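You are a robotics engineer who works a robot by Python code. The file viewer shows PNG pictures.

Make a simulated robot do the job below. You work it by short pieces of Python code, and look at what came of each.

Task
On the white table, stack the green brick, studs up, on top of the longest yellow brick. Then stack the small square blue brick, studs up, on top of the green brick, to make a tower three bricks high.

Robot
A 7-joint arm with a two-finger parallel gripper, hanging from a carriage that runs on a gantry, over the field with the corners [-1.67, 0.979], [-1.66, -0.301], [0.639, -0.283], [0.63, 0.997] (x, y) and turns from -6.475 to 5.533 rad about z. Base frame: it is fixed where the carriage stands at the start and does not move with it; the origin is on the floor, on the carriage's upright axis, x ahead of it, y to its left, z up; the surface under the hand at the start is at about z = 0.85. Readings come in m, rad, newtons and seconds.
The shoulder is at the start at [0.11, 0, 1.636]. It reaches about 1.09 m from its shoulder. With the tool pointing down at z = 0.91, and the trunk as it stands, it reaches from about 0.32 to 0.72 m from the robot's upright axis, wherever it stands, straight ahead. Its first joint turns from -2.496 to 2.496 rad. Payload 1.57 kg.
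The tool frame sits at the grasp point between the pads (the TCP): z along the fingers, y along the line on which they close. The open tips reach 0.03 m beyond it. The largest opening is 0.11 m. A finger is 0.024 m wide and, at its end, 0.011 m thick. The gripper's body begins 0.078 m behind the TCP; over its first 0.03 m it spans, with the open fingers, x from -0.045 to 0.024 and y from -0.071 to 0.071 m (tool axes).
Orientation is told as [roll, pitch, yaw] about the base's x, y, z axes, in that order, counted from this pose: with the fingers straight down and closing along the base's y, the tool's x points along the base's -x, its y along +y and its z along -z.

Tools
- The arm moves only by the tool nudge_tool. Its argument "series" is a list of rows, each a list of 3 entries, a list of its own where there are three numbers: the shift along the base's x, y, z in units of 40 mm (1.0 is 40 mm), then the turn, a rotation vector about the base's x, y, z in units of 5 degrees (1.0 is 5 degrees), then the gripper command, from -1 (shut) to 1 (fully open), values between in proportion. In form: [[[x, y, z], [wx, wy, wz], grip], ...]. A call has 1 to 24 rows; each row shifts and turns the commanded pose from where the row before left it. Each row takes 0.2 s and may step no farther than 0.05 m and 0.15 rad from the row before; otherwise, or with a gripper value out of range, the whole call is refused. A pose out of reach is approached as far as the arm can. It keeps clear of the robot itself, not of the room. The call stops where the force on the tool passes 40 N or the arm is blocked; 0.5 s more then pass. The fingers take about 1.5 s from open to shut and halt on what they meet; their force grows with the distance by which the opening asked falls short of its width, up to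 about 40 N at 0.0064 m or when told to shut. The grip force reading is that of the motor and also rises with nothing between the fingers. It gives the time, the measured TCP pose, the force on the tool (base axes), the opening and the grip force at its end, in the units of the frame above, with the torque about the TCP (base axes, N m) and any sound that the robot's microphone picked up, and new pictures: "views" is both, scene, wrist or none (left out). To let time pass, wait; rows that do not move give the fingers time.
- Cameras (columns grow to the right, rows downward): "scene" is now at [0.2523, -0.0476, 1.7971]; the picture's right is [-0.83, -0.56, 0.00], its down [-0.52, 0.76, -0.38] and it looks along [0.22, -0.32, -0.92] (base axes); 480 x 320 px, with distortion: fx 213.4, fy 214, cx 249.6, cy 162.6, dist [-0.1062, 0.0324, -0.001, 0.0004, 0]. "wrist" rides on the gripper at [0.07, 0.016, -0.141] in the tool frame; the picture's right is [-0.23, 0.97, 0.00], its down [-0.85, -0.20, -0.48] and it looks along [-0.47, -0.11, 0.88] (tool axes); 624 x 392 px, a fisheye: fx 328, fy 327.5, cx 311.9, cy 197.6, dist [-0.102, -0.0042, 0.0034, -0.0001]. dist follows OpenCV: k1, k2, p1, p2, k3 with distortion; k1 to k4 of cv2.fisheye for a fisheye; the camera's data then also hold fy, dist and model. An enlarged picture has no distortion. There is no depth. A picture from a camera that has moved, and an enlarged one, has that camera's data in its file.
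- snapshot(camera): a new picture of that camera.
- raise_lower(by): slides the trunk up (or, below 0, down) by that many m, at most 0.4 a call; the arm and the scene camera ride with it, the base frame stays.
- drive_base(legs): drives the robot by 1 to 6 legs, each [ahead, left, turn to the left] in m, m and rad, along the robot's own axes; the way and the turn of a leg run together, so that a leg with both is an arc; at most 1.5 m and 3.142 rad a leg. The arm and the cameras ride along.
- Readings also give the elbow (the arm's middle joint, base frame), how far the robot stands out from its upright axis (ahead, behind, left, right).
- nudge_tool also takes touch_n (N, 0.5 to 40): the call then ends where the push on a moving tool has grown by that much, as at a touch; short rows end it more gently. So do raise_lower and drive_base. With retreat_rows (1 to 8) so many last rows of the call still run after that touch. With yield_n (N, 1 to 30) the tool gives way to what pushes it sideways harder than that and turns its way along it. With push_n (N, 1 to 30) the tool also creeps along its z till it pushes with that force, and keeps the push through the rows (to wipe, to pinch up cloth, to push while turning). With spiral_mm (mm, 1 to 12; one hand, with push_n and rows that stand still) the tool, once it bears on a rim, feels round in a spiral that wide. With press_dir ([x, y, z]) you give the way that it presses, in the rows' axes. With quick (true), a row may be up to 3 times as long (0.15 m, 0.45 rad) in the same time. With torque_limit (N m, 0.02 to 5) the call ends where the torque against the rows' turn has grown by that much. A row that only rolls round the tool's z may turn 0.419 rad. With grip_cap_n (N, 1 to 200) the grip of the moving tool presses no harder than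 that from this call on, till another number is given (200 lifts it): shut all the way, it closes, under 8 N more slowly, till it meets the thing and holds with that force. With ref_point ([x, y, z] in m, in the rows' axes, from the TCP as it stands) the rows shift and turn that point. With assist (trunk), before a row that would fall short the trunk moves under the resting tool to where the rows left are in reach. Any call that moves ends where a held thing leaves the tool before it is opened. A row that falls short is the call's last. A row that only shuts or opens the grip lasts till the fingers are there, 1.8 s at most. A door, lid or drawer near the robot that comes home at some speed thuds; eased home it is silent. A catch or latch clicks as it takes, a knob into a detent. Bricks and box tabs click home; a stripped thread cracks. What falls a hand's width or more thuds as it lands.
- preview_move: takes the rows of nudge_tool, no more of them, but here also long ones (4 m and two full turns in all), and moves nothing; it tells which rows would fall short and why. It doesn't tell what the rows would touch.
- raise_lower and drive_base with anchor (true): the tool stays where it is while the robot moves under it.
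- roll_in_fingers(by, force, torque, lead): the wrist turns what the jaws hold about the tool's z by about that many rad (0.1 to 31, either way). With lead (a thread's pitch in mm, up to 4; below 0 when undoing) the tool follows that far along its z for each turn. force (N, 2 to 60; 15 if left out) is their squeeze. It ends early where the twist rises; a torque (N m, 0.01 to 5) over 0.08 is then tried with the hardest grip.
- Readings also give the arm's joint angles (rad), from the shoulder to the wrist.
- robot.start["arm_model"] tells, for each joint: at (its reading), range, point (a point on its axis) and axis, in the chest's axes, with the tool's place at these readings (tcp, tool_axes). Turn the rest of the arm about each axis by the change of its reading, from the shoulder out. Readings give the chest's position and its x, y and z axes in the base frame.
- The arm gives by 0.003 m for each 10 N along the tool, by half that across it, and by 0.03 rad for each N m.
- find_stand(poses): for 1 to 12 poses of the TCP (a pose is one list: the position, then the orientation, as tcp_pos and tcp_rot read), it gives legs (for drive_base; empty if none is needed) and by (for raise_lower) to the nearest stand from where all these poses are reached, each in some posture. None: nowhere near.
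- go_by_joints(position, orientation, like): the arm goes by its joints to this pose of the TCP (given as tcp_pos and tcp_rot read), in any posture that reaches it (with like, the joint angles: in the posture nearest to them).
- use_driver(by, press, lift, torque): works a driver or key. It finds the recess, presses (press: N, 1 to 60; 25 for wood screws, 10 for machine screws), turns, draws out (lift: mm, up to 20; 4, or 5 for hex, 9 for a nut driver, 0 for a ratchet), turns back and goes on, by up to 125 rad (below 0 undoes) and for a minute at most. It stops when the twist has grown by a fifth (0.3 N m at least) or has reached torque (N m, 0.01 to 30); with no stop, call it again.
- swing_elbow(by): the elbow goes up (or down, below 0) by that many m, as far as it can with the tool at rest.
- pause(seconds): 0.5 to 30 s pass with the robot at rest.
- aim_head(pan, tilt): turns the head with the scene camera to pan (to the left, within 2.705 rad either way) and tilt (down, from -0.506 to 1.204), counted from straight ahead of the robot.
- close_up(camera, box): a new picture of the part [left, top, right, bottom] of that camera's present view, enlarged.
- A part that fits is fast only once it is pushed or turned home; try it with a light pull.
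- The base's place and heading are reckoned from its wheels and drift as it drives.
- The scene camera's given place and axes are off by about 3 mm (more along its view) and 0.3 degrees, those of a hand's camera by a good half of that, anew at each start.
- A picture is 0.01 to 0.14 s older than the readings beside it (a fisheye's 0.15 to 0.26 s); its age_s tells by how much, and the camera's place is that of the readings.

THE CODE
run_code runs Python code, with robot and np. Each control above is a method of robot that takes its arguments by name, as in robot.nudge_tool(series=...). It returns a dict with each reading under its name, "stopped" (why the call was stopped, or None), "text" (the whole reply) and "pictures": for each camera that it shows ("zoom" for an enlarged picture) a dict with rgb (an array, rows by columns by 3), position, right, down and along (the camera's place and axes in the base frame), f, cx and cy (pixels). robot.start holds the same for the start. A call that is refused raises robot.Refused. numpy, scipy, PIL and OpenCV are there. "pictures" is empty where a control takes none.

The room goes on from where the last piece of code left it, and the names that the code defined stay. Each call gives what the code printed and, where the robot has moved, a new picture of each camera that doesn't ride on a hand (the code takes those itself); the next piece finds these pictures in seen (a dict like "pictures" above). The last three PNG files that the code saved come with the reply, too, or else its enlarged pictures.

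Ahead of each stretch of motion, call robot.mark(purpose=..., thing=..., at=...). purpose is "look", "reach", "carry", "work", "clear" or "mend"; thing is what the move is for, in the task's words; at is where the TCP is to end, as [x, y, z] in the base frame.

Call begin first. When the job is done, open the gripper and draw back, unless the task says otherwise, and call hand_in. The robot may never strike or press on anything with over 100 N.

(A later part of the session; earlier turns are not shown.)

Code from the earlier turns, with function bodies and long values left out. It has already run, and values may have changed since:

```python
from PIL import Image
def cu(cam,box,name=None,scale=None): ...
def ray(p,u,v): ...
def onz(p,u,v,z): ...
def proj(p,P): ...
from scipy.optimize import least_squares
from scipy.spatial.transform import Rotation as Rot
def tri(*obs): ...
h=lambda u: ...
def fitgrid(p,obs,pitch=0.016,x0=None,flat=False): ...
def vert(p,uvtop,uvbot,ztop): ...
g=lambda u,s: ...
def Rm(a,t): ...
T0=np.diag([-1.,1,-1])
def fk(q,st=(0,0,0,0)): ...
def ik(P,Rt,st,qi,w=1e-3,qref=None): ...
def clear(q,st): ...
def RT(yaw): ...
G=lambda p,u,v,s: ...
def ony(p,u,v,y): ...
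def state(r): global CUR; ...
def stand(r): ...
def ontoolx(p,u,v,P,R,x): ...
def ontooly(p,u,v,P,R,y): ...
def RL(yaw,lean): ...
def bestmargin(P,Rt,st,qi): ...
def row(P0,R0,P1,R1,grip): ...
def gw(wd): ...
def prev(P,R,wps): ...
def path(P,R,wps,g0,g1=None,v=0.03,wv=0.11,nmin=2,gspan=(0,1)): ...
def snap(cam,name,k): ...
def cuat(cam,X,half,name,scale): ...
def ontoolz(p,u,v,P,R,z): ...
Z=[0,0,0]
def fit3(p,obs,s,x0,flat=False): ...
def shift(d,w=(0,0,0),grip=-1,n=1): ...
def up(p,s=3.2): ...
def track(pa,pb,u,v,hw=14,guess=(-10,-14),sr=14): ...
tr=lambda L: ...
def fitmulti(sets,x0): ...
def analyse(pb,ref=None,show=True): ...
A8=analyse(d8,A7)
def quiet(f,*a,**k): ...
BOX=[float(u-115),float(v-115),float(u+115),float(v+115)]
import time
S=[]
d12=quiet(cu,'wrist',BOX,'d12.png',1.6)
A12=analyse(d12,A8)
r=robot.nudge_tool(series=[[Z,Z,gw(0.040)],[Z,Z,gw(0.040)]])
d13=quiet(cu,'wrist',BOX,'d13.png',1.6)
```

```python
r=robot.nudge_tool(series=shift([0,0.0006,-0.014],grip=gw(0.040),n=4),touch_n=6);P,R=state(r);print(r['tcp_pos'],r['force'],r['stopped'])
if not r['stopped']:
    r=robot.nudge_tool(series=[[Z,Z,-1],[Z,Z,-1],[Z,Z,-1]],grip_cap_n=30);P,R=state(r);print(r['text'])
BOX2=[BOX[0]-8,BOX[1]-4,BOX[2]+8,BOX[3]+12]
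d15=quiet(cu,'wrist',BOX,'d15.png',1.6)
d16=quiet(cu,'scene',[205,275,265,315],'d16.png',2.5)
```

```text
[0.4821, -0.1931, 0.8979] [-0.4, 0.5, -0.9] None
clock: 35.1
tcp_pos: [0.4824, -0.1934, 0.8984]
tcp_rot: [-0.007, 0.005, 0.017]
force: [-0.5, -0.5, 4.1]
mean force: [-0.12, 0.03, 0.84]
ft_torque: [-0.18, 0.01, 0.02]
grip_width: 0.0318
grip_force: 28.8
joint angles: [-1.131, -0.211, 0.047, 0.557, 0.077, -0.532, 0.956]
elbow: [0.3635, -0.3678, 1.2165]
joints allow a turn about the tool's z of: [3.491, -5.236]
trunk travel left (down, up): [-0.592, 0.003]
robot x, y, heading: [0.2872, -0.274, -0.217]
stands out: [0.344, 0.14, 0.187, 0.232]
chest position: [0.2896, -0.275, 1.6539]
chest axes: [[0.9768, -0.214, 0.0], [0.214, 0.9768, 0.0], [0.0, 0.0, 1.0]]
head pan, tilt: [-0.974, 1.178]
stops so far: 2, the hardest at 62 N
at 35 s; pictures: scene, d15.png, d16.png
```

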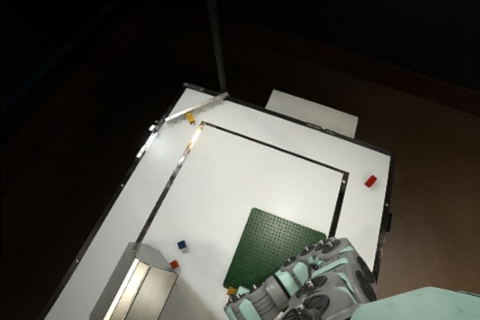

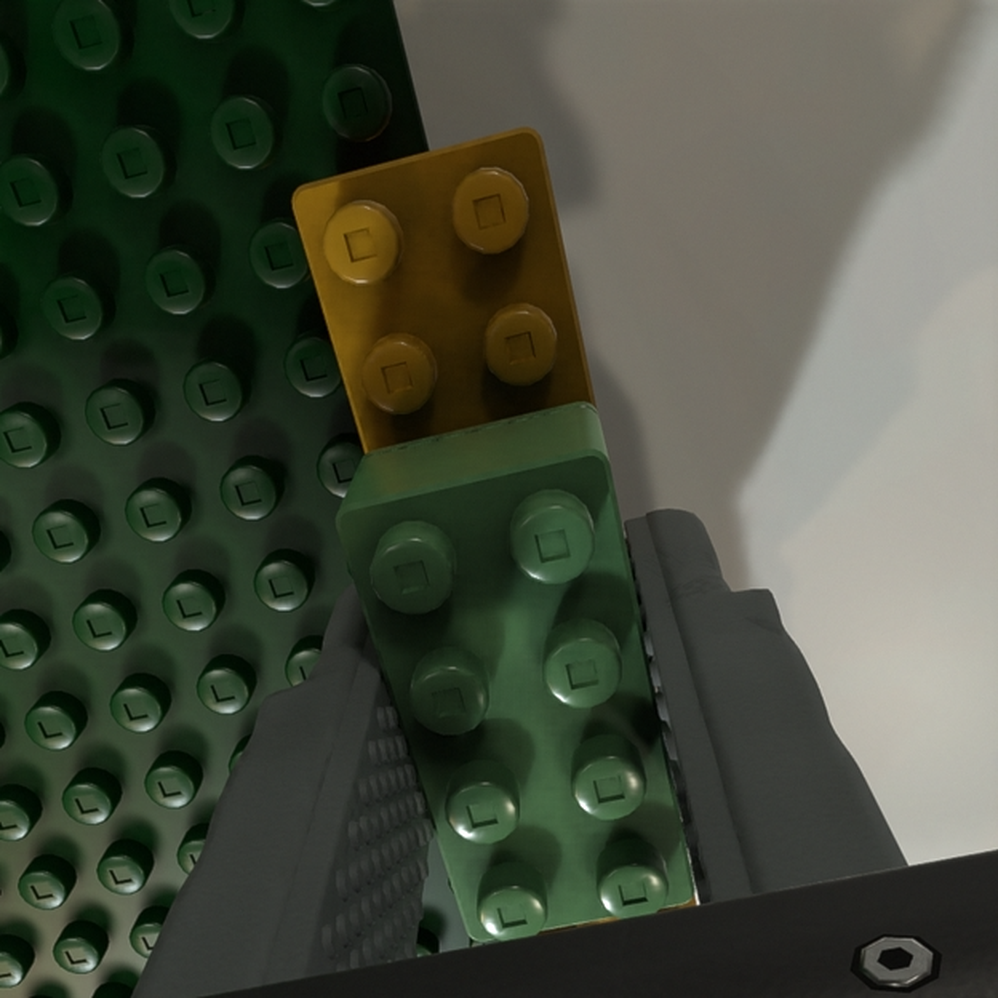

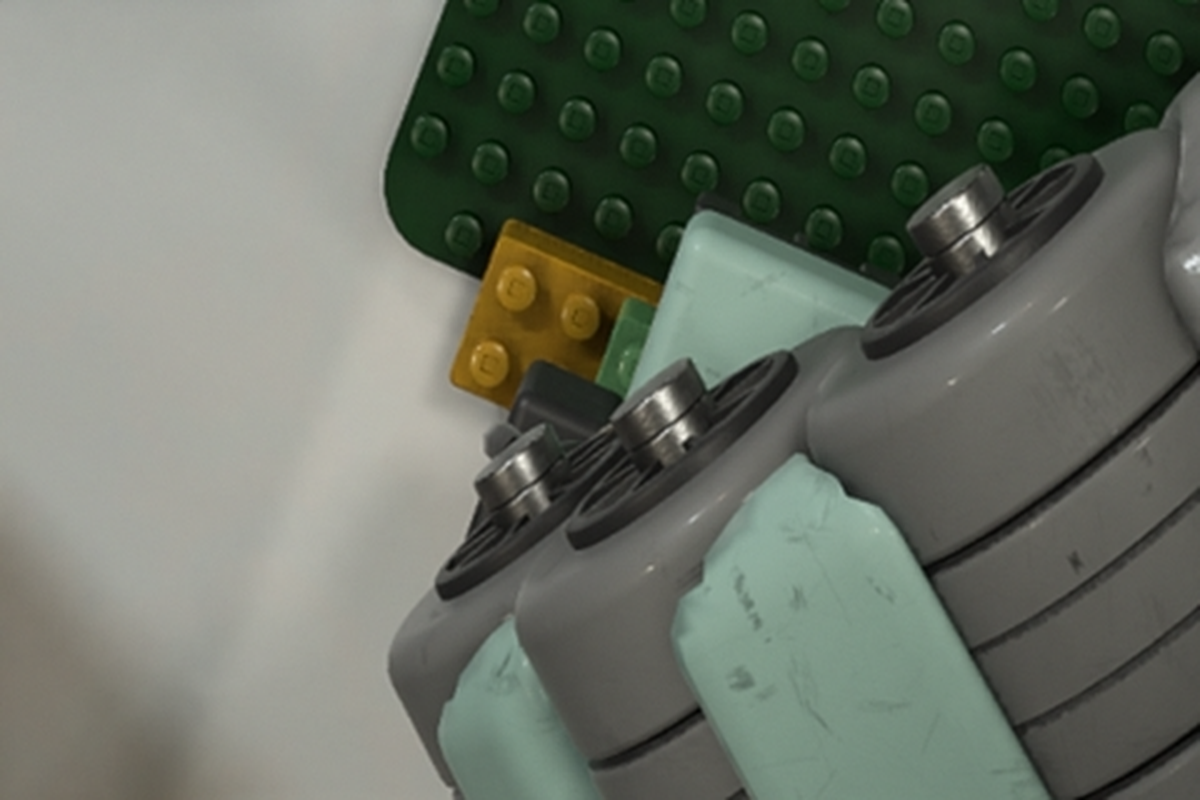

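```python
robot.mark(purpose='mend',thing='longest yellow brick',at=[0.4824,-0.2105,0.893])
r=robot.nudge_tool(series=shift([0,0,0.009],n=5)+[[Z,Z,-1]]*2,touch_n=15);P,R=state(r);print(r['text'])
d17=quiet(cu,'wrist',BOX,'d17.png',1.6)
d18=quiet(cu,'scene',[205,275,265,315],'d18.png',2.5)
```

```text
clock: 36.9
tcp_pos: [0.4832, -0.1941, 0.9074]
tcp_rot: [-0.003, 0.005, 0.016]
force: [-0.5, -0.7, 0.5]
mean force: [0.21, -0.06, -0.37]
ft_torque: [0.01, 0.0, 0.01]
grip_width: 0.0312
grip_force: 26.0
joint angles: [-1.126, -0.216, 0.047, 0.569, 0.077, -0.543, 0.955]
elbow: [0.3612, -0.3694, 1.2225]
joints allow a turn about the tool's z of: [3.316, -5.061]
trunk travel left (down, up): [-0.592, 0.003]
robot x, y, heading: [0.2872, -0.274, -0.217]
stands out: [0.344, 0.14, 0.187, 0.235]
chest position: [0.2896, -0.275, 1.6539]
chest axes: [[0.9768, -0.214, 0.0], [0.214, 0.9768, 0.0], [0.0, 0.0, 1.0]]
head pan, tilt: [-0.974, 1.178]
stops so far: 2, the hardest at 62 N
at 37 s; pictures: scene, d17.png, d18.png
```

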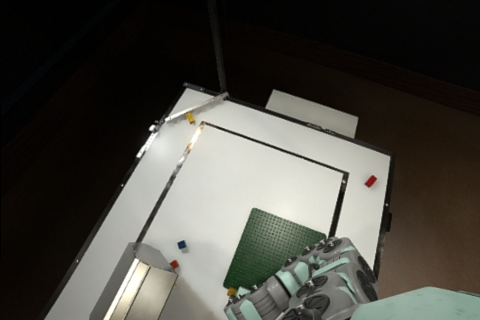

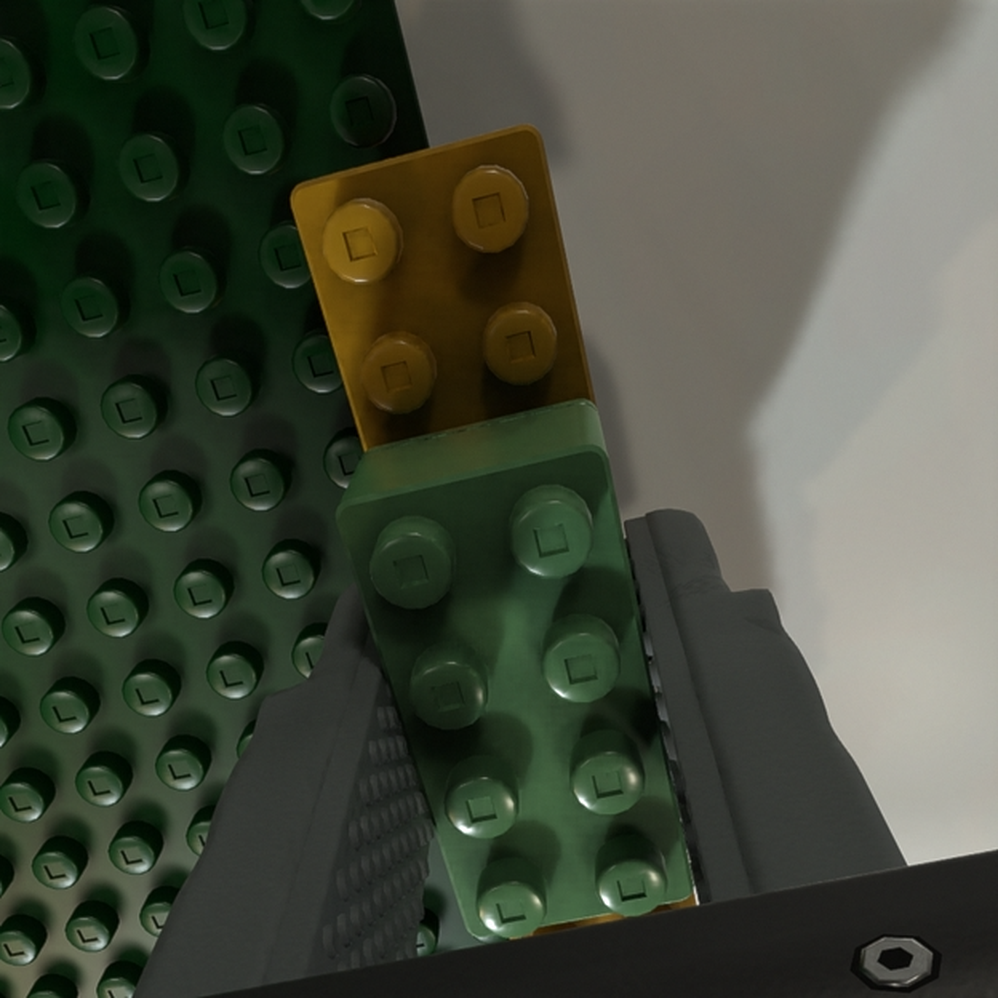

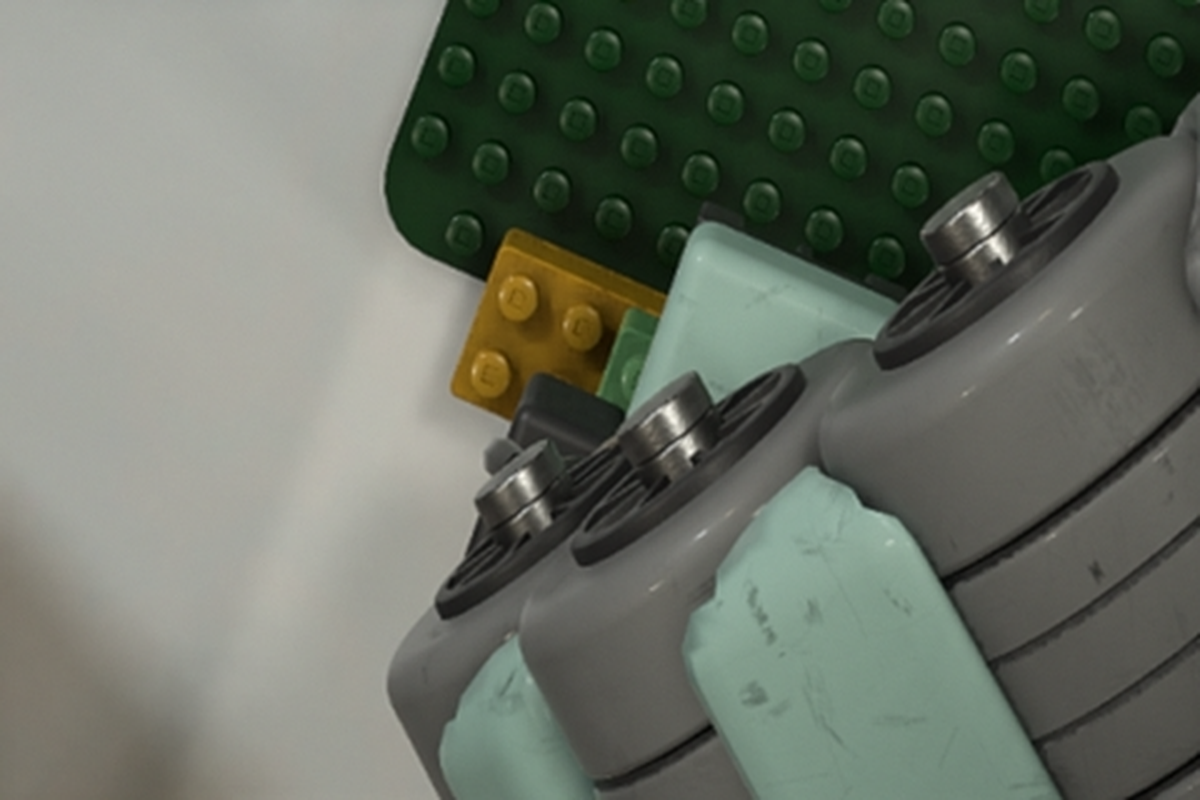

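```python
e1=cuat('wrist',[0.432,-0.194,0.898],42,'e1.png',1.6)
e2=cuat('wrist',[0.482,-0.194,0.926],72,'e2.png',1.6)
e3=cuat('wrist',[0.535,-0.194,0.90],40,'e3.png',1.6)
```

```text
e1.png (624, 624, 3) {'position': array([ 0.4123, -0.1784,  1.049 ]), 'right': array([ 0.2106,  0.9775, -0.007 ]), 'down': array([ 0.861 , -0.1821,  0.4747]), 'along': array([ 0.4629, -0.106 , -0.8801]), 'f': np.float64(1981.5), 'cx': np.float64(461.8), 'cy': np.float64(1055.9), 'age_s': np.float64(0.243)}
e2.png (624, 624, 3) {'position': array([ 0.4123, -0.1784,  1.049 ]), 'right': array([ 0.2106,  0.9775, -0.007 ]), 'down': array([ 0.861 , -0.1821,  0.4747]), 'along': array([ 0.4629, -0.106 , -0.8801]), 'f': np.float64(1351.2), 'cx': np.float64(308.5), 'cy': np.float64(265.6), 'age_s': np.float64(0.243)}
e3.png (624, 624, 3) {'position': array([ 0.4123, -0.1784,  1.049 ]), 'right': array([ 0.2106,  0.9775, -0.007 ]), 'down': array([ 0.861 , -0.1821,  0.4747]), 'along': array([ 0.4629, -0.106 , -0.8801]), 'f': np.float64(2327.8), 'cx': np.float64(160.8), 'cy': np.float64(-166.9), 'age_s': np.float64(0.243)}
at 37 s; pictures: e1.png, e2.png, e3.png
```

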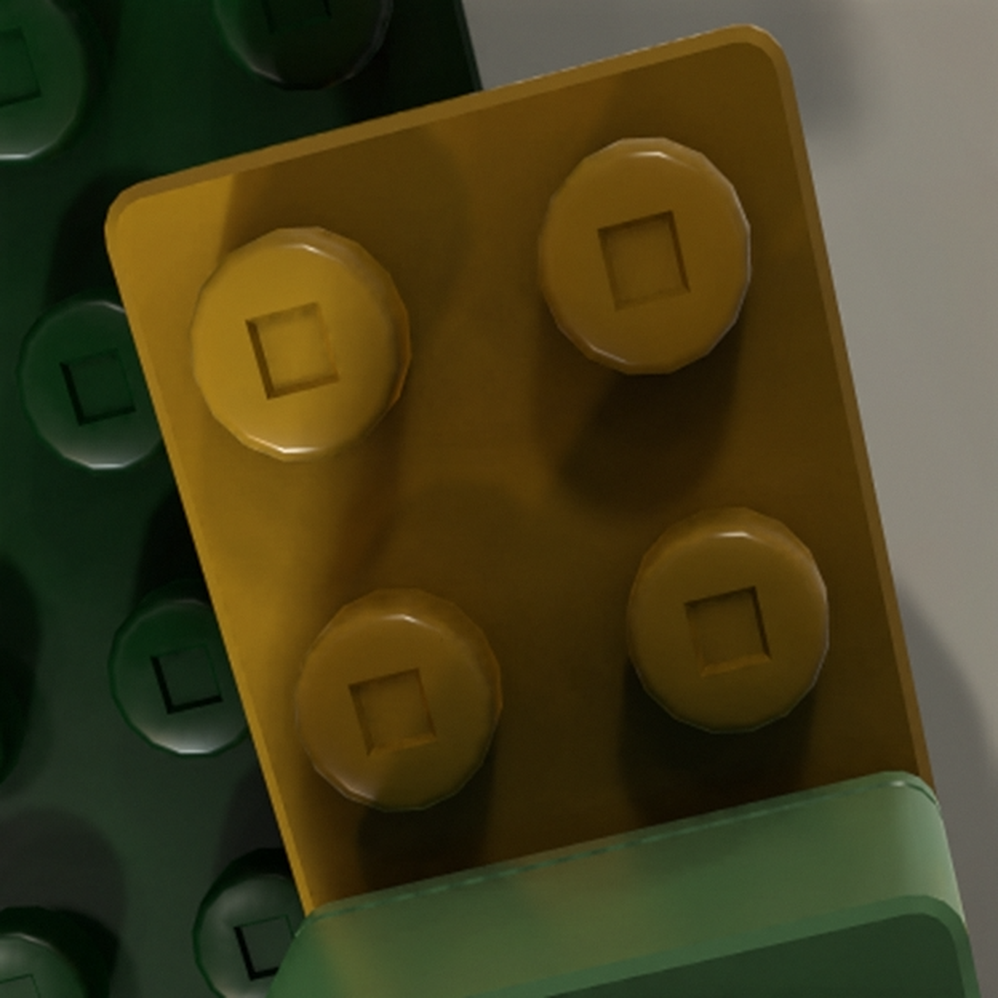

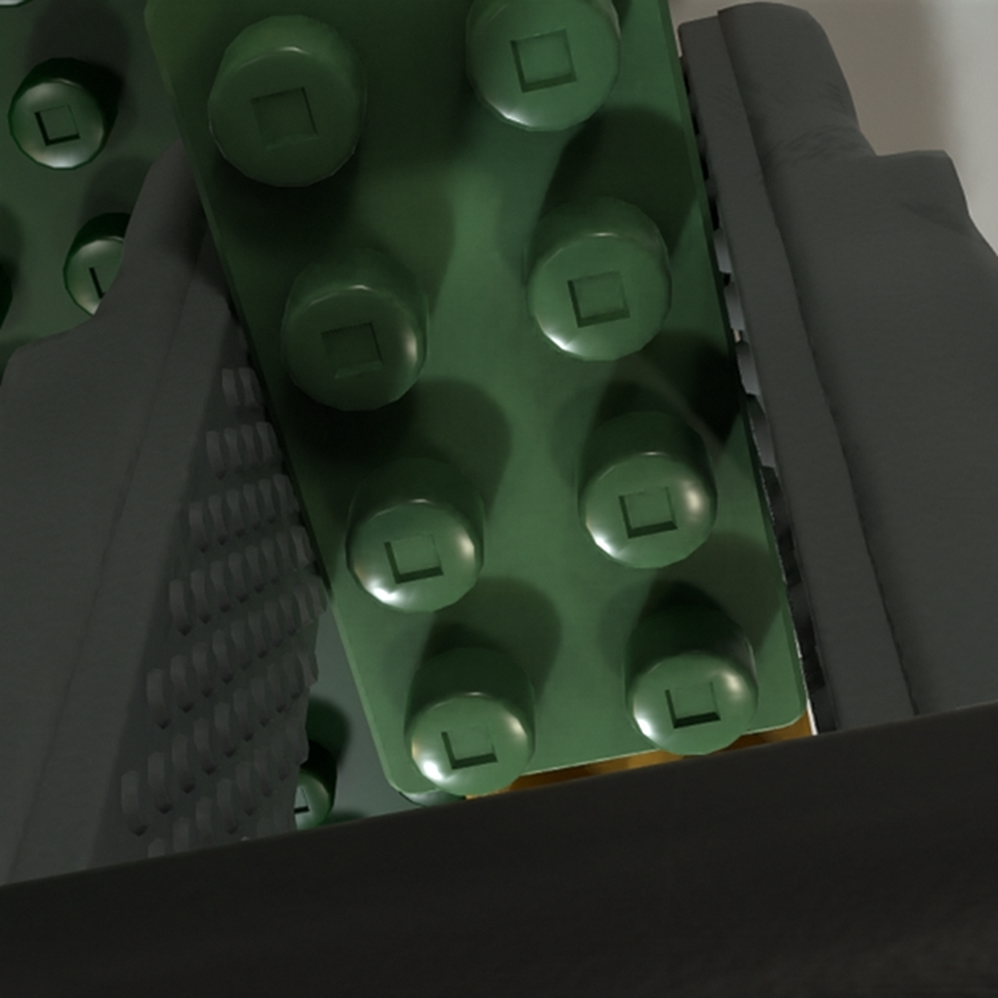

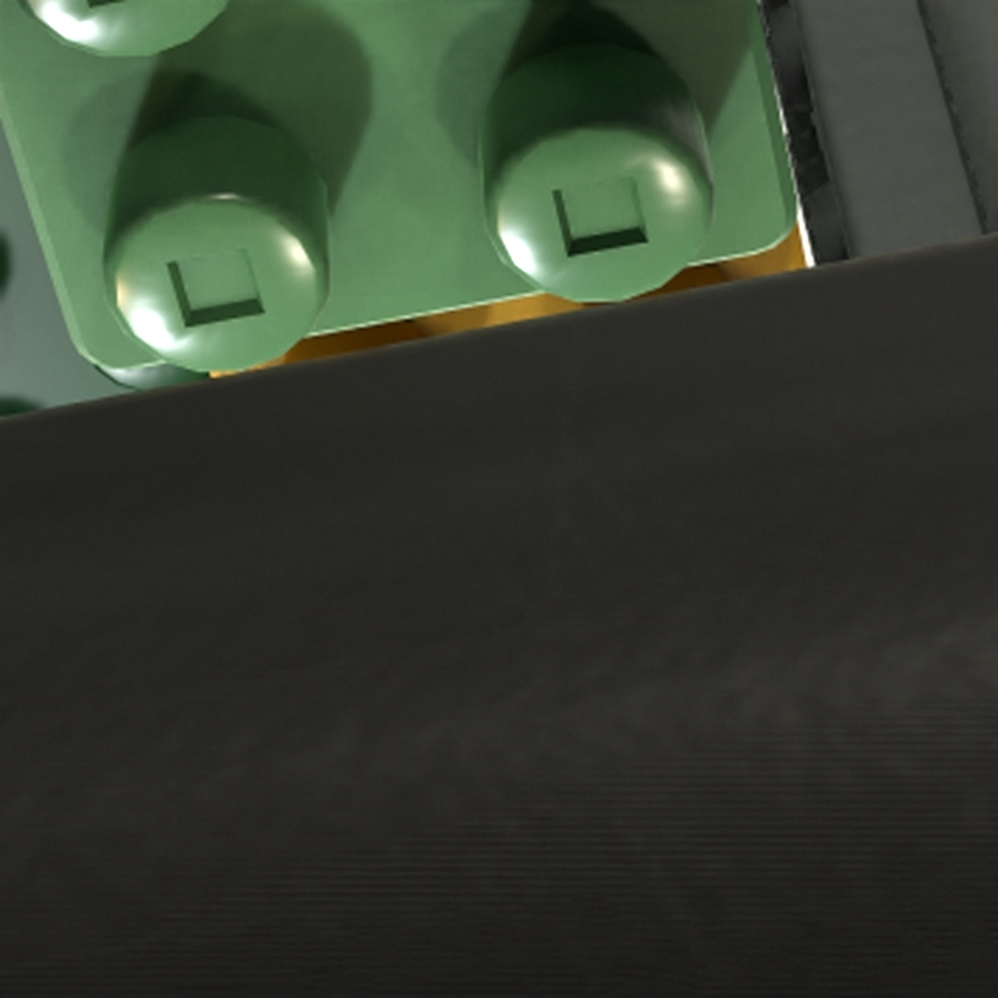

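```python
sq={(0,0):[(246,320),(318,302),(340,381),(268,399)],(0,1):[(598,229),(673,210),(691,291),(616,310)],(1,0):[(348,683),(420,668),(438,740),(367,756)],(1,1):[(685,601),(757,586),(773,660),(700,677)]}
sg=[(-1,-1),(-1,1),(1,1),(1,-1)]
def resY(x):
    Rr=Rot.from_euler('xyz',[x[4],x[5],x[3]]).as_matrix();out=[]
    for (i,j),c in sq.items():
        L=np.array([[(i-3.5)*0.016+a*x[6],(j-0.5)*0.016+b*x[6],0] for a,b in sg])
        out.append((proj(e1,L@Rr.T+x[:3])-g(np.array(c,float),1.6)).ravel())
    return np.concatenate(out)
q=least_squares(resY,[0.48,-0.194,0.9,0,0,0,0.0017]);print('yellow',q.x,np.sqrt(np.mean(q.fun**2)),np.sqrt(np.diag(np.linalg.inv(q.jac.T@q.jac)))*0.5)
gr=[(i-1.5,j-0.5,0,u,v) for i,j,u,v in [(0,0,284,119),(0,1,544,61),(1,0,352,350),(1,1,598,299),(2,0,413,558),(2,1,648,513),(3,0,469,747),(3,1,693,705)]]
xg,Rgn,e=fit3(e2,gr,1.6,[0.48,-0.19,0.92,0]);print('green',xg,e)
pl17=[(-2,-1,214,15),(-2,-2,105,43),(-1,0,359,111),(-1,-1,251,139),(-1,-2,147,168),(-1,-3,46,195),(0,-1,288,256),(0,-2,186,283),(0,-3,88,308),(1,-1,318,365),(1,-2,221,388),(1,-3,128,411),(1,-4,36,433),(2,-2,257,485),(2,-3,165,505),(2,-4,76,526),(3,-2,289,576),(3,-3,200,595),(3,-4,114,614),(3,-5,29,633),(4,-3,231,677),(4,-4,148,695),(4,-5,65,713),(5,-4,179,769),(5,-5,99,786),(5,-6,21,803),(6,-5,131,854),(6,-6,56,870),(7,-6,87,932)]
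xp,Rp,e=fit3(d17,[(i-3.5,j+0.5,-0.024,u,v) for i,j,u,v in pl17],1.6,[0.48,-0.2,0.88,0]);print('target on plate',xp,e)
print('P',P,'tool from cam',np.array(d17['position'])-R@np.array([0.0694,0.0161,-0.1402]))
```

```text
yellow [ 0.4779 -0.1928  0.8975  0.0166 -0.0047  0.0054  0.0017] 0.5305802724643519 [0.     0.     0.0004 0.001  0.0089 0.0087 0.    ]
green [ 0.4778 -0.1928  0.9257  0.0165 -0.0013  0.0031] 0.24966526942942602
target on plate [ 0.4796 -0.2099  0.8852  0.0157  0.0088 -0.0035] 0.5409481774059165
P [ 0.4832 -0.1941  0.9074] tool from cam [ 0.4813 -0.1938  0.9085]
at 37 s; pictures: none, as the robot has not moved
```

```python
r=robot.nudge_tool(series=shift([0.0016,-0.0166,-0.002],[0.003,-0.002,0],n=4)+[[Z,Z,-1]]*2);P,R=state(r);print(r['text'])
f1=quiet(cu,'wrist',BOX,'f1.png',1.6)
```

```text
clock: 38.2
tcp_pos: [0.4857, -0.2103, 0.9058]
tcp_rot: [-0.003, 0.005, 0.016]
force: [-0.1, 0.1, -0.3]
mean force: [0.22, 0.04, -0.82]
ft_torque: [0.03, -0.03, 0.01]
grip_width: 0.0312
grip_force: 26.6
joint angles: [-1.049, -0.225, 0.077, 0.569, 0.12, -0.534, 0.915]
elbow: [0.3586, -0.3807, 1.2256]
joints allow a turn about the tool's z of: [3.491, -5.061]
trunk travel left (down, up): [-0.592, 0.003]
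robot x, y, heading: [0.2872, -0.274, -0.217]
stands out: [0.344, 0.14, 0.173, 0.239]
chest position: [0.2896, -0.275, 1.6539]
chest axes: [[0.9768, -0.214, 0.0], [0.214, 0.9768, 0.0], [0.0, 0.0, 1.0]]
head pan, tilt: [-0.974, 1.178]
stops so far: 2, the hardest at 62 N
at 38 s; pictures: scene, f1.png
```

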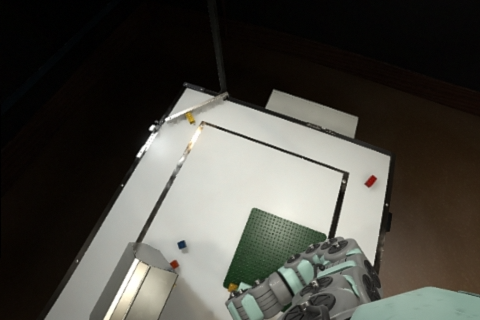

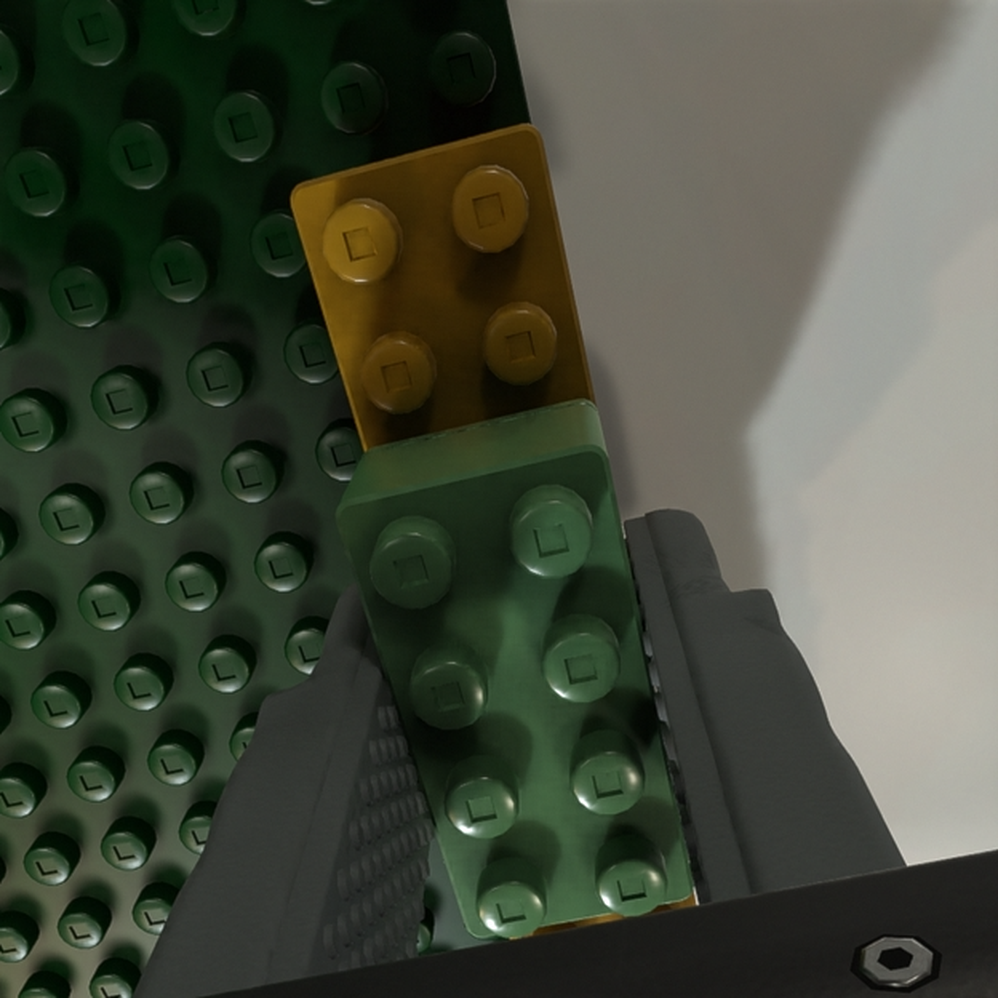

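```python
plf=[(-1,0,461,68),(-1,-1,350,97),(-1,-2,241,126),(-1,-3,136,155),(-1,-4,33,183),(-2,-3,93,30),(0,-2,279,245),(0,-3,176,271),(0,-4,77,297),(1,-2,311,354),(1,-3,214,378),(1,-4,118,401),(1,-5,26,424),(2,-2,342,454),(2,-3,248,475),(2,-4,157,497),(2,-5,66,517),(3,-3,281,567),(3,-4,191,587),(3,-5,104,607),(3,-6,20,626),(4,-4,224,670),(4,-5,140,688),(4,-6,57,706),(5,-5,172,764),(5,-6,92,780),(6,-6,124,849),(6,-7,49,865),(7,-7,80,927)]
def rel(p,pl_,ye_,gr_=None):
    xp,Rp,e=fit3(p,[(i-3.5,j+0.5,-0.024,u,v) for i,j,u,v in pl_],1.6,[0.48,-0.2,0.88,0]);print('plate',xp,round(e,2))
    xy,Ry,e=fit3(p,[(i-3.5,j-0.5,0,u,v) for i,j,u,v in ye_],1.6,[0.48,-0.2,0.89,0],True);print('yellow',xy,round(e,2),'rel',xy[:4]-xp[:4])
    if gr_:
        xg,Rg_,e=fit3(p,[(i-1.5,j-0.5,0,u,v) for i,j,u,v in gr_],1.6,[0.48,-0.2,0.92,0]);print('green',xg,round(e,2),'rel',xg-xp)
yef=[(0,0,358,243),(0,1,488,209),(1,0,397,375),(1,1,521,345)]
grf=[(0,0,411,569),(0,1,551,538),(1,0,448,694),(1,1,580,667),(2,0,480,807),(2,1,607,783),(3,0,511,909),(3,1,632,887)]
rel(f1,plf,yef,grf)
```

```text
plate [ 0.4816 -0.2095  0.8827  0.0161  0.0102  0.0011] 0.44
yellow [ 0.4816 -0.2075  0.8941  0.026 ] 0.37 rel [0.     0.002  0.0114 0.0098]
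green [ 0.4816 -0.208   0.9219  0.0168  0.01   -0.0048] 0.21 rel [ 0.      0.0015  0.0392  0.0007 -0.0002 -0.0059]
at 38 s; pictures: none, as the robot has not moved
```

```python
def retrack(pa,pb,L,guess=(0,0),thr=0.75):
    out=[]
    for i,j,u,v in L:
        try:
            uu,vv,m=track(pa,pb,round(u*2)/2,round(v*2)/2,hw=18,guess=guess,sr=24)
            if m>thr: out.append((i,j,uu,vv))
        except Exception: pass
    return out
r=robot.nudge_tool(series=shift([0,-0.0016,-0.0042],n=3)+[[Z,Z,-1]]*2);P,R=state(r);print(r['tcp_pos'],r['tcp_rot'],r['force'],r['stopped'])
f2=quiet(cu,'wrist',BOX,'f2.png',1.6)
rel(f2,retrack(f1,f2,plf),retrack(f1,f2,yef),retrack(f1,f2,grf))
```

```text
[0.4844, -0.211, 0.9018] [-0.003, 0.005, 0.018] [-0.7, 0.0, -0.3] None
plate [ 0.4815 -0.2108  0.8845  0.0157  0.011   0.0039] 0.42
yellow [ 0.4819 -0.2103  0.8914  0.0263] 0.37 rel [0.0004 0.0005 0.007  0.0107]
green [ 0.4819 -0.2108  0.9192  0.0172  0.0099 -0.0052] 0.21 rel [ 0.0004 -0.      0.0348  0.0015 -0.0011 -0.009 ]
at 39 s; pictures: scene, f2.png
```

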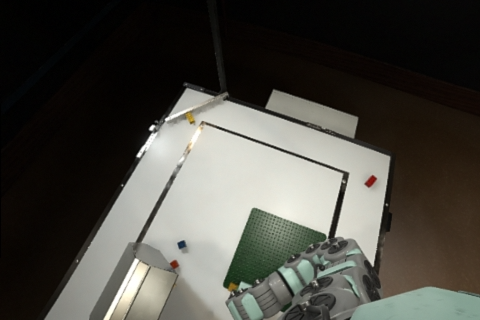

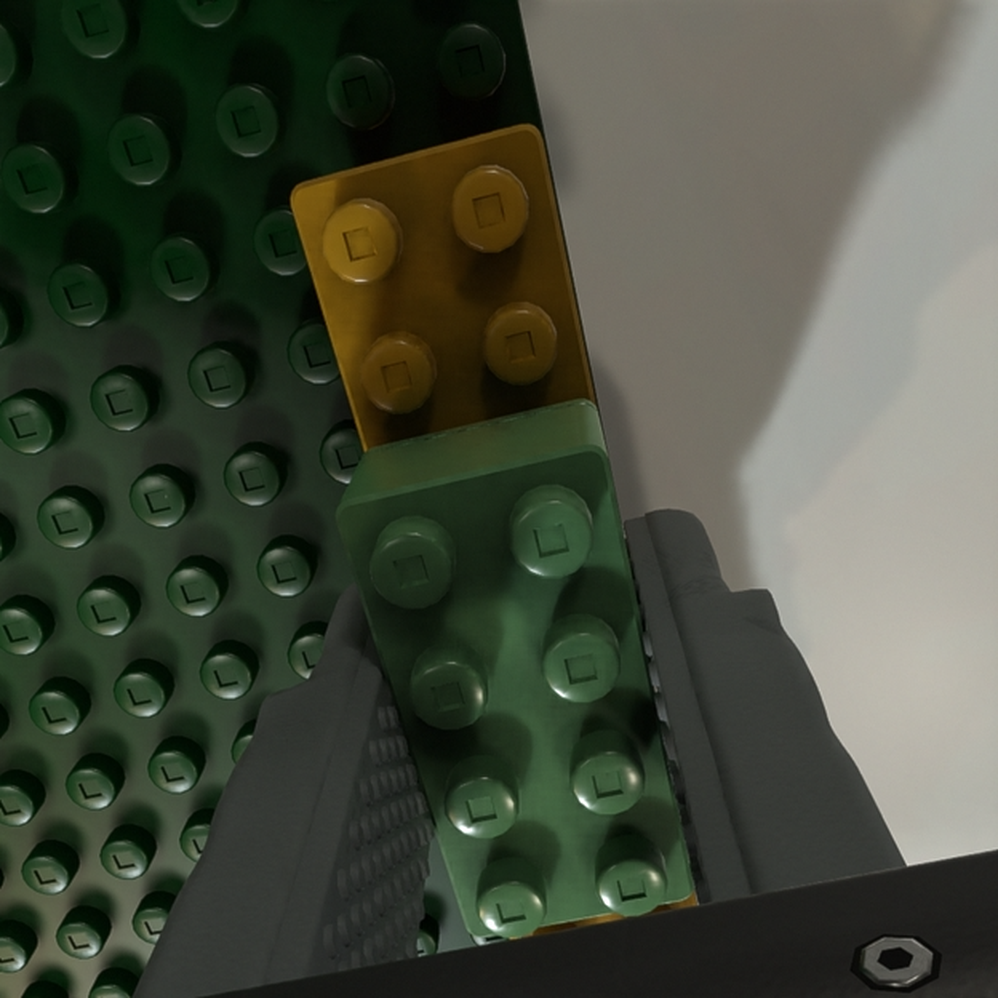

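```python
r=robot.nudge_tool(series=[[Z,Z,-1]]*6,push_n=8);P,R=state(r);print(r['text'])
f3=quiet(cu,'wrist',BOX,'f3.png',1.6)
rel(f3,retrack(f1,f3,plf),retrack(f1,f3,yef),retrack(f1,f3,grf))
```

```text
clock: 41.1
tcp_pos: [0.4845, -0.2099, 0.8955]
tcp_rot: [-0.001, 0.003, 0.016]
force: [-0.1, 0.2, 0.2]
mean force: [-0.17, -0.08, 2.45]
ft_torque: [0.28, -0.06, -0.02]
grip_width: 0.0313
grip_force: 25.4
joint angles: [-1.056, -0.222, 0.073, 0.555, 0.117, -0.518, 0.911]
elbow: [0.3602, -0.3769, 1.2217]
joints allow a turn about the tool's z of: [3.665, -5.236]
trunk travel left (down, up): [-0.592, 0.003]
robot x, y, heading: [0.2872, -0.274, -0.217]
stands out: [0.344, 0.14, 0.171, 0.237]
chest position: [0.2896, -0.275, 1.654]
chest axes: [[0.9768, -0.214, 0.0001], [0.214, 0.9768, 0.0], [-0.0001, 0.0, 1.0]]
head pan, tilt: [-0.974, 1.178]
stops so far: 2, the hardest at 62 N
plate [ 0.4806 -0.2109  0.8841  0.0149  0.0118  0.0119] 0.46
yellow [ 0.48   -0.2101  0.888   0.0262] 0.47 rel [-0.0007  0.0009  0.0039  0.0113]
green [ 0.4801 -0.2106  0.9156  0.0157  0.0117 -0.014 ] 0.29 rel [-0.0005  0.0003  0.0314  0.0008 -0.0001 -0.0259]
at 42 s; pictures: scene, f3.png
```

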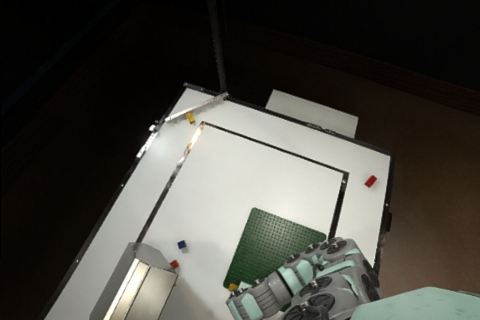

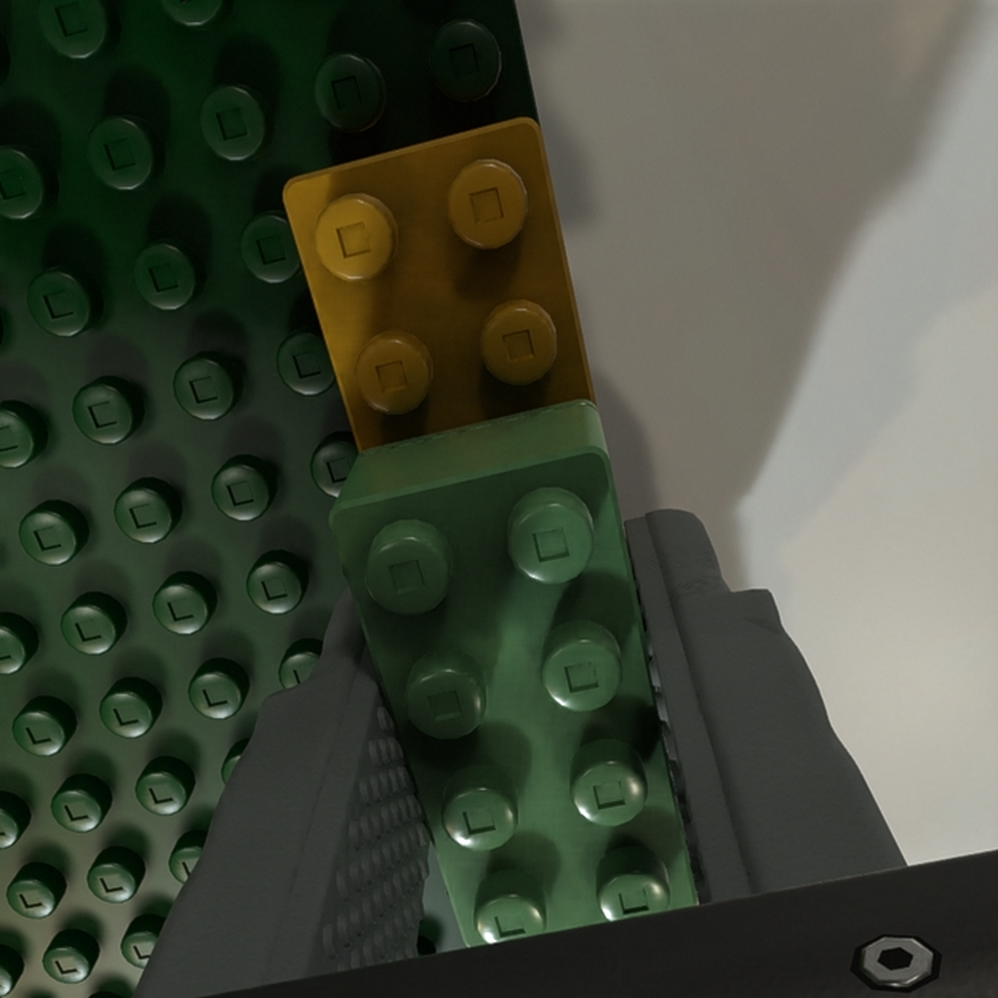

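```python
for k in range(3):
    r=robot.pause(seconds=0.5);P,R=state(r);print(r['clock'],r['tcp_pos'],r['tcp_rot'],r['force'],r['mean force'],r['ft_torque'],r['grip_width'],r['grip_force'],[l for l in r['text'].split('\n') if 'sound' in l or 'heard' in l])
    f4=quiet(cu,'wrist',BOX,'f4.png',1.6)
    rel(f4,retrack(f1,f4,plf),retrack(f1,f4,yef),retrack(f1,f4,grf))
```

```text
42.1 [0.4843, -0.21, 0.8952] [-0.001, 0.005, 0.019] [0.0, -0.3, -3.0] [-0.58, -0.5, 0.63] [0.15, -0.01, 0.02] 0.0318 27.9 []
plate [ 0.4806 -0.2105  0.884   0.0157  0.0045  0.0108] 0.49
yellow [ 0.4798 -0.2098  0.8883  0.0259] 0.38 rel [-0.0008  0.0007  0.0043  0.0102]
green [ 0.4796 -0.2103  0.9167  0.0143  0.0156 -0.0112] 0.31 rel [-0.001   0.0002  0.0327 -0.0014  0.0111 -0.0221]
42.7 [0.4842, -0.2102, 0.8952] [-0.001, 0.005, 0.017] [0.5, 0.2, -0.4] [0.37, 0.12, -0.14] [-0.01, -0.02, -0.01] 0.0316 27.7 []
plate [ 0.4808 -0.2097  0.8842  0.0161  0.0091  0.013 ] 0.43
yellow [ 0.4797 -0.2092  0.8885  0.0266] 0.38 rel [-0.0011  0.0005  0.0043  0.0104]
green [ 0.4795 -0.2098  0.9169  0.0149  0.0161 -0.0221] 0.28 rel [-0.0013 -0.0001  0.0327 -0.0013  0.007  -0.0352]
43.2 [0.4843, -0.2099, 0.8954] [0.001, 0.006, 0.019] [0.0, -0.4, 0.6] [0.3, -0.11, 0.21] [-0.05, 0.06, 0.01] 0.0313 26.5 []
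plate [ 0.4814 -0.209   0.8853  0.0167  0.0153  0.014 ] 0.46
yellow [ 0.4804 -0.2082  0.8893  0.0282] 0.37 rel [-0.001   0.0008  0.004   0.0115]
green [ 0.4801 -0.2089  0.9178  0.017   0.019  -0.0171] 0.26 rel [-0.0013  0.0001  0.0325  0.0003  0.0037 -0.0311]
at 43 s; pictures: scene, f4.png
```

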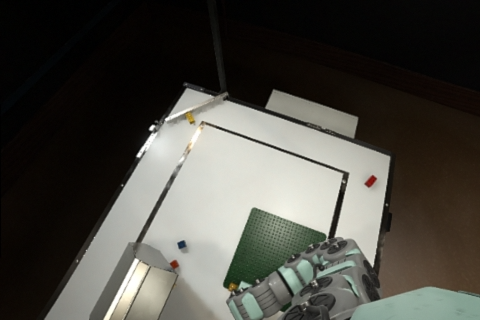

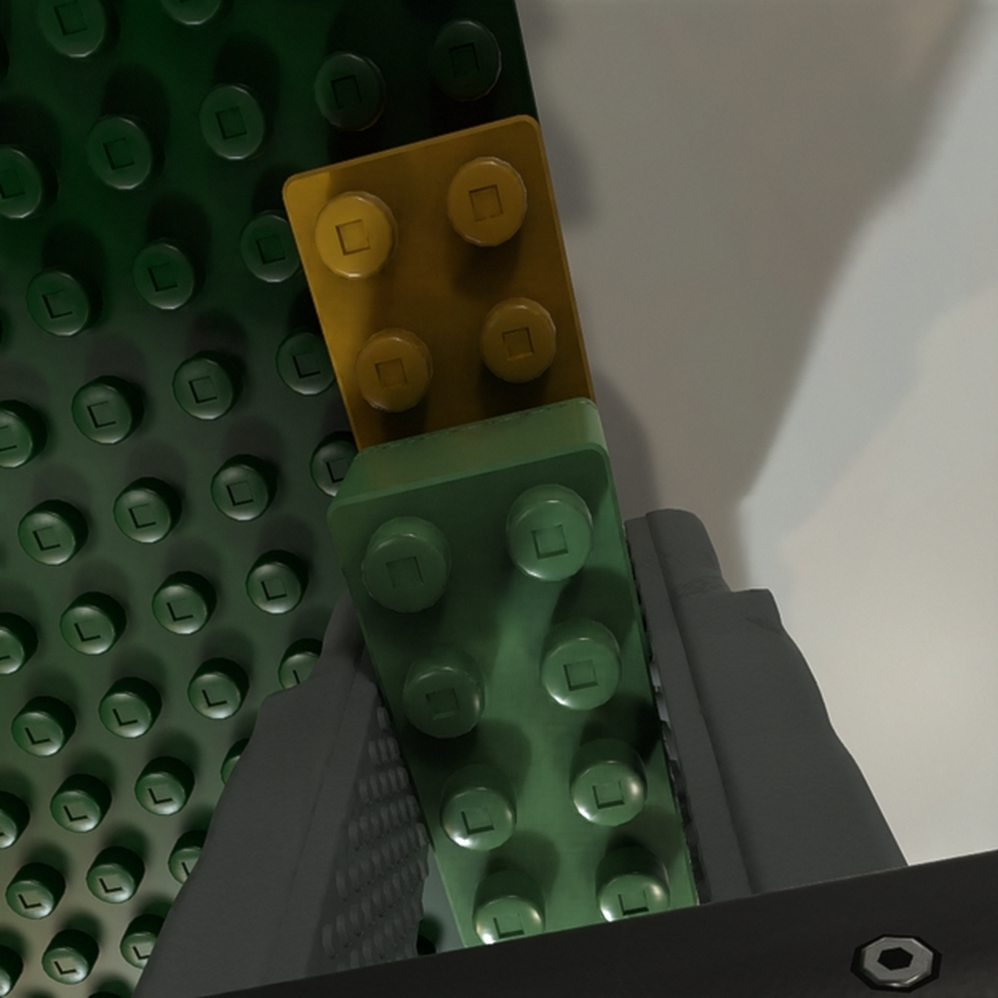

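```python
robot.mark(purpose='mend',thing='longest yellow brick',at=[0.484,-0.164,0.889])
r=robot.nudge_tool(series=shift([0,0,0.009],n=4)+[[Z,Z,-1]]*2,touch_n=15);P,R=state(r);print(r['text'])
f5=quiet(cu,'wrist',BOX,'f5.png',1.6)
rel(f5,retrack(f1,f5,plf),retrack(f1,f5,yef),retrack(f1,f5,grf))
```

```text
clock: 45.3
tcp_pos: [0.4846, -0.2103, 0.9042]
tcp_rot: [-0.003, 0.006, 0.019]
force: [0.8, -0.2, -0.7]
mean force: [0.18, -0.06, -0.43]
ft_torque: [0.02, 0.0, 0.01]
grip_width: 0.0313
grip_force: 28.4
joint angles: [-1.042, -0.225, 0.077, 0.567, 0.119, -0.531, 0.908]
elbow: [0.3561, -0.3798, 1.2244]
joints allow a turn about the tool's z of: [3.491, -5.061]
trunk travel left (down, up): [-0.592, 0.003]
robot x, y, heading: [0.2872, -0.274, -0.217]
stands out: [0.344, 0.14, 0.171, 0.239]
chest position: [0.2896, -0.275, 1.6539]
chest axes: [[0.9768, -0.214, 0.0], [0.214, 0.9768, 0.0], [0.0, 0.0, 1.0]]
head pan, tilt: [-0.974, 1.178]
stops so far: 2, the hardest at 62 N
plate [ 0.4807 -0.2093  0.8848  0.0162  0.0108  0.0052] 0.42
yellow [ 0.48   -0.2085  0.8965  0.0269] 0.4 rel [-0.0007  0.0008  0.0117  0.0107]
green [ 0.4798 -0.2091  0.925   0.0157  0.0147 -0.0221] 0.3 rel [-0.001   0.0002  0.0402 -0.0006  0.0038 -0.0273]
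at 45 s; pictures: scene, f5.png
```

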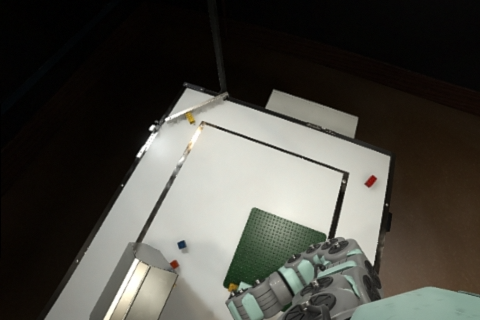

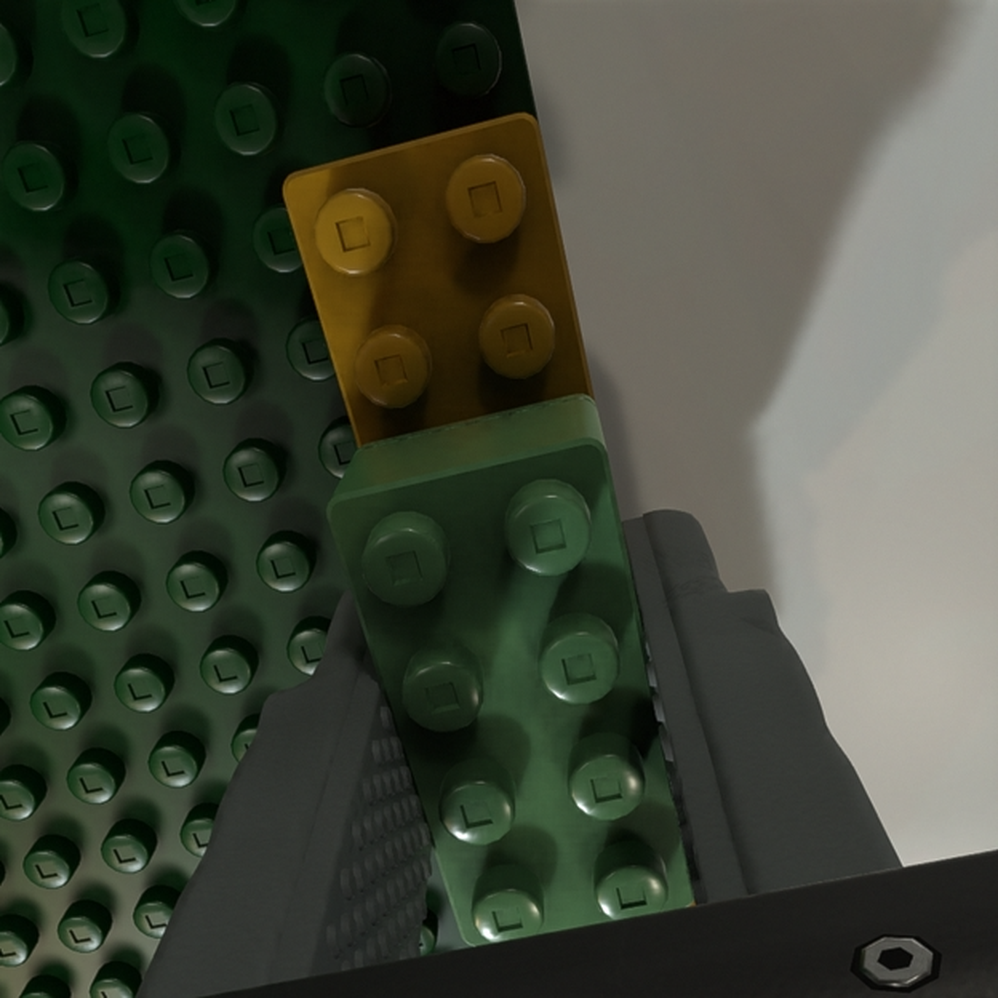

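```python
Rt=Rot.from_euler('xyz',[-0.004,0.010,0.018]).as_matrix()@T0
rows=path(P,R,[(P+[0,0.038,0],Rt),(P+[0,0.045,-0.004],Rt),(P+[0,0.045,-0.009],Rt)],-1,v=0.01)
r=robot.nudge_tool(series=rows);P,R=state(r);print(r['tcp_pos'],r['force'],r['stopped'])
r=robot.nudge_tool(series=[[Z,Z,-1]]*7,push_n=8);P,R=state(r);print(r['text'])
f6=quiet(cu,'wrist',BOX,'f6.png',1.6)
def rel2(p,ye_,gr_):
    xy,Ry,e=fit3(p,[(i-3.5,j-0.5,0,u,v) for i,j,u,v in ye_],1.6,[0.48,-0.17,0.89,0],len(ye_)<5);print('yellow',len(ye_),xy,round(e,2))
    xg,Rg_,e=fit3(p,[(i-1.5,j-0.5,0,u,v) for i,j,u,v in gr_],1.6,[0.48,-0.17,0.92,0]);print('green',len(gr_),xg,round(e,2),'rel',xg[:4]-xy[:4],'rel cam',xg[:3]-p['position'])
    return xy,xg
rel2(f5,retrack(f1,f5,yef),retrack(f1,f5,grf));rel2(f6,retrack(f1,f6,yef),retrack(f1,f6,grf))
```

```text
[0.4851, -0.1655, 0.8949] [1.1, -0.4, -0.8] None
clock: 48.6
tcp_pos: [0.4857, -0.1653, 0.8894]
tcp_rot: [-0.001, 0.005, 0.019]
force: [-0.5, -0.4, 6.3]
mean force: [-0.34, -0.46, 3.5]
ft_torque: [0.01, 0.09, 0.08]
grip_width: 0.0316
grip_force: 29.3
joint angles: [-1.204, -0.187, 0.003, 0.536, 0.007, -0.527, 0.976]
elbow: [0.3697, -0.3454, 1.2093]
joints allow a turn about the tool's z of: [3.491, -5.411]
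trunk travel left (down, up): [-0.592, 0.003]
robot x, y, heading: [0.2872, -0.274, -0.217]
stands out: [0.344, 0.14, 0.214, 0.213]
chest position: [0.2896, -0.275, 1.654]
chest axes: [[0.9768, -0.214, 0.0], [0.214, 0.9768, -0.0001], [0.0, 0.0001, 1.0]]
head pan, tilt: [-0.974, 1.178]
stops so far: 2, the hardest at 62 N
yellow 4 [ 0.48   -0.2085  0.8965  0.0269] 0.4
green 8 [ 0.4798 -0.2091  0.925   0.0157  0.0147 -0.0221] 0.3 rel [-0.0002 -0.0006  0.0285 -0.0112] rel cam [ 0.0642 -0.0139 -0.1201]
yellow 4 [ 0.4788 -0.1641  0.8831  0.03  ] 0.47
green 7 [ 0.479  -0.1648  0.9093  0.0185  0.0127 -0.0103] 0.29 rel [ 0.0002 -0.0007  0.0262 -0.0116] rel cam [ 0.0641 -0.0138 -0.1209]
at 49 s; pictures: scene, f6.png
```

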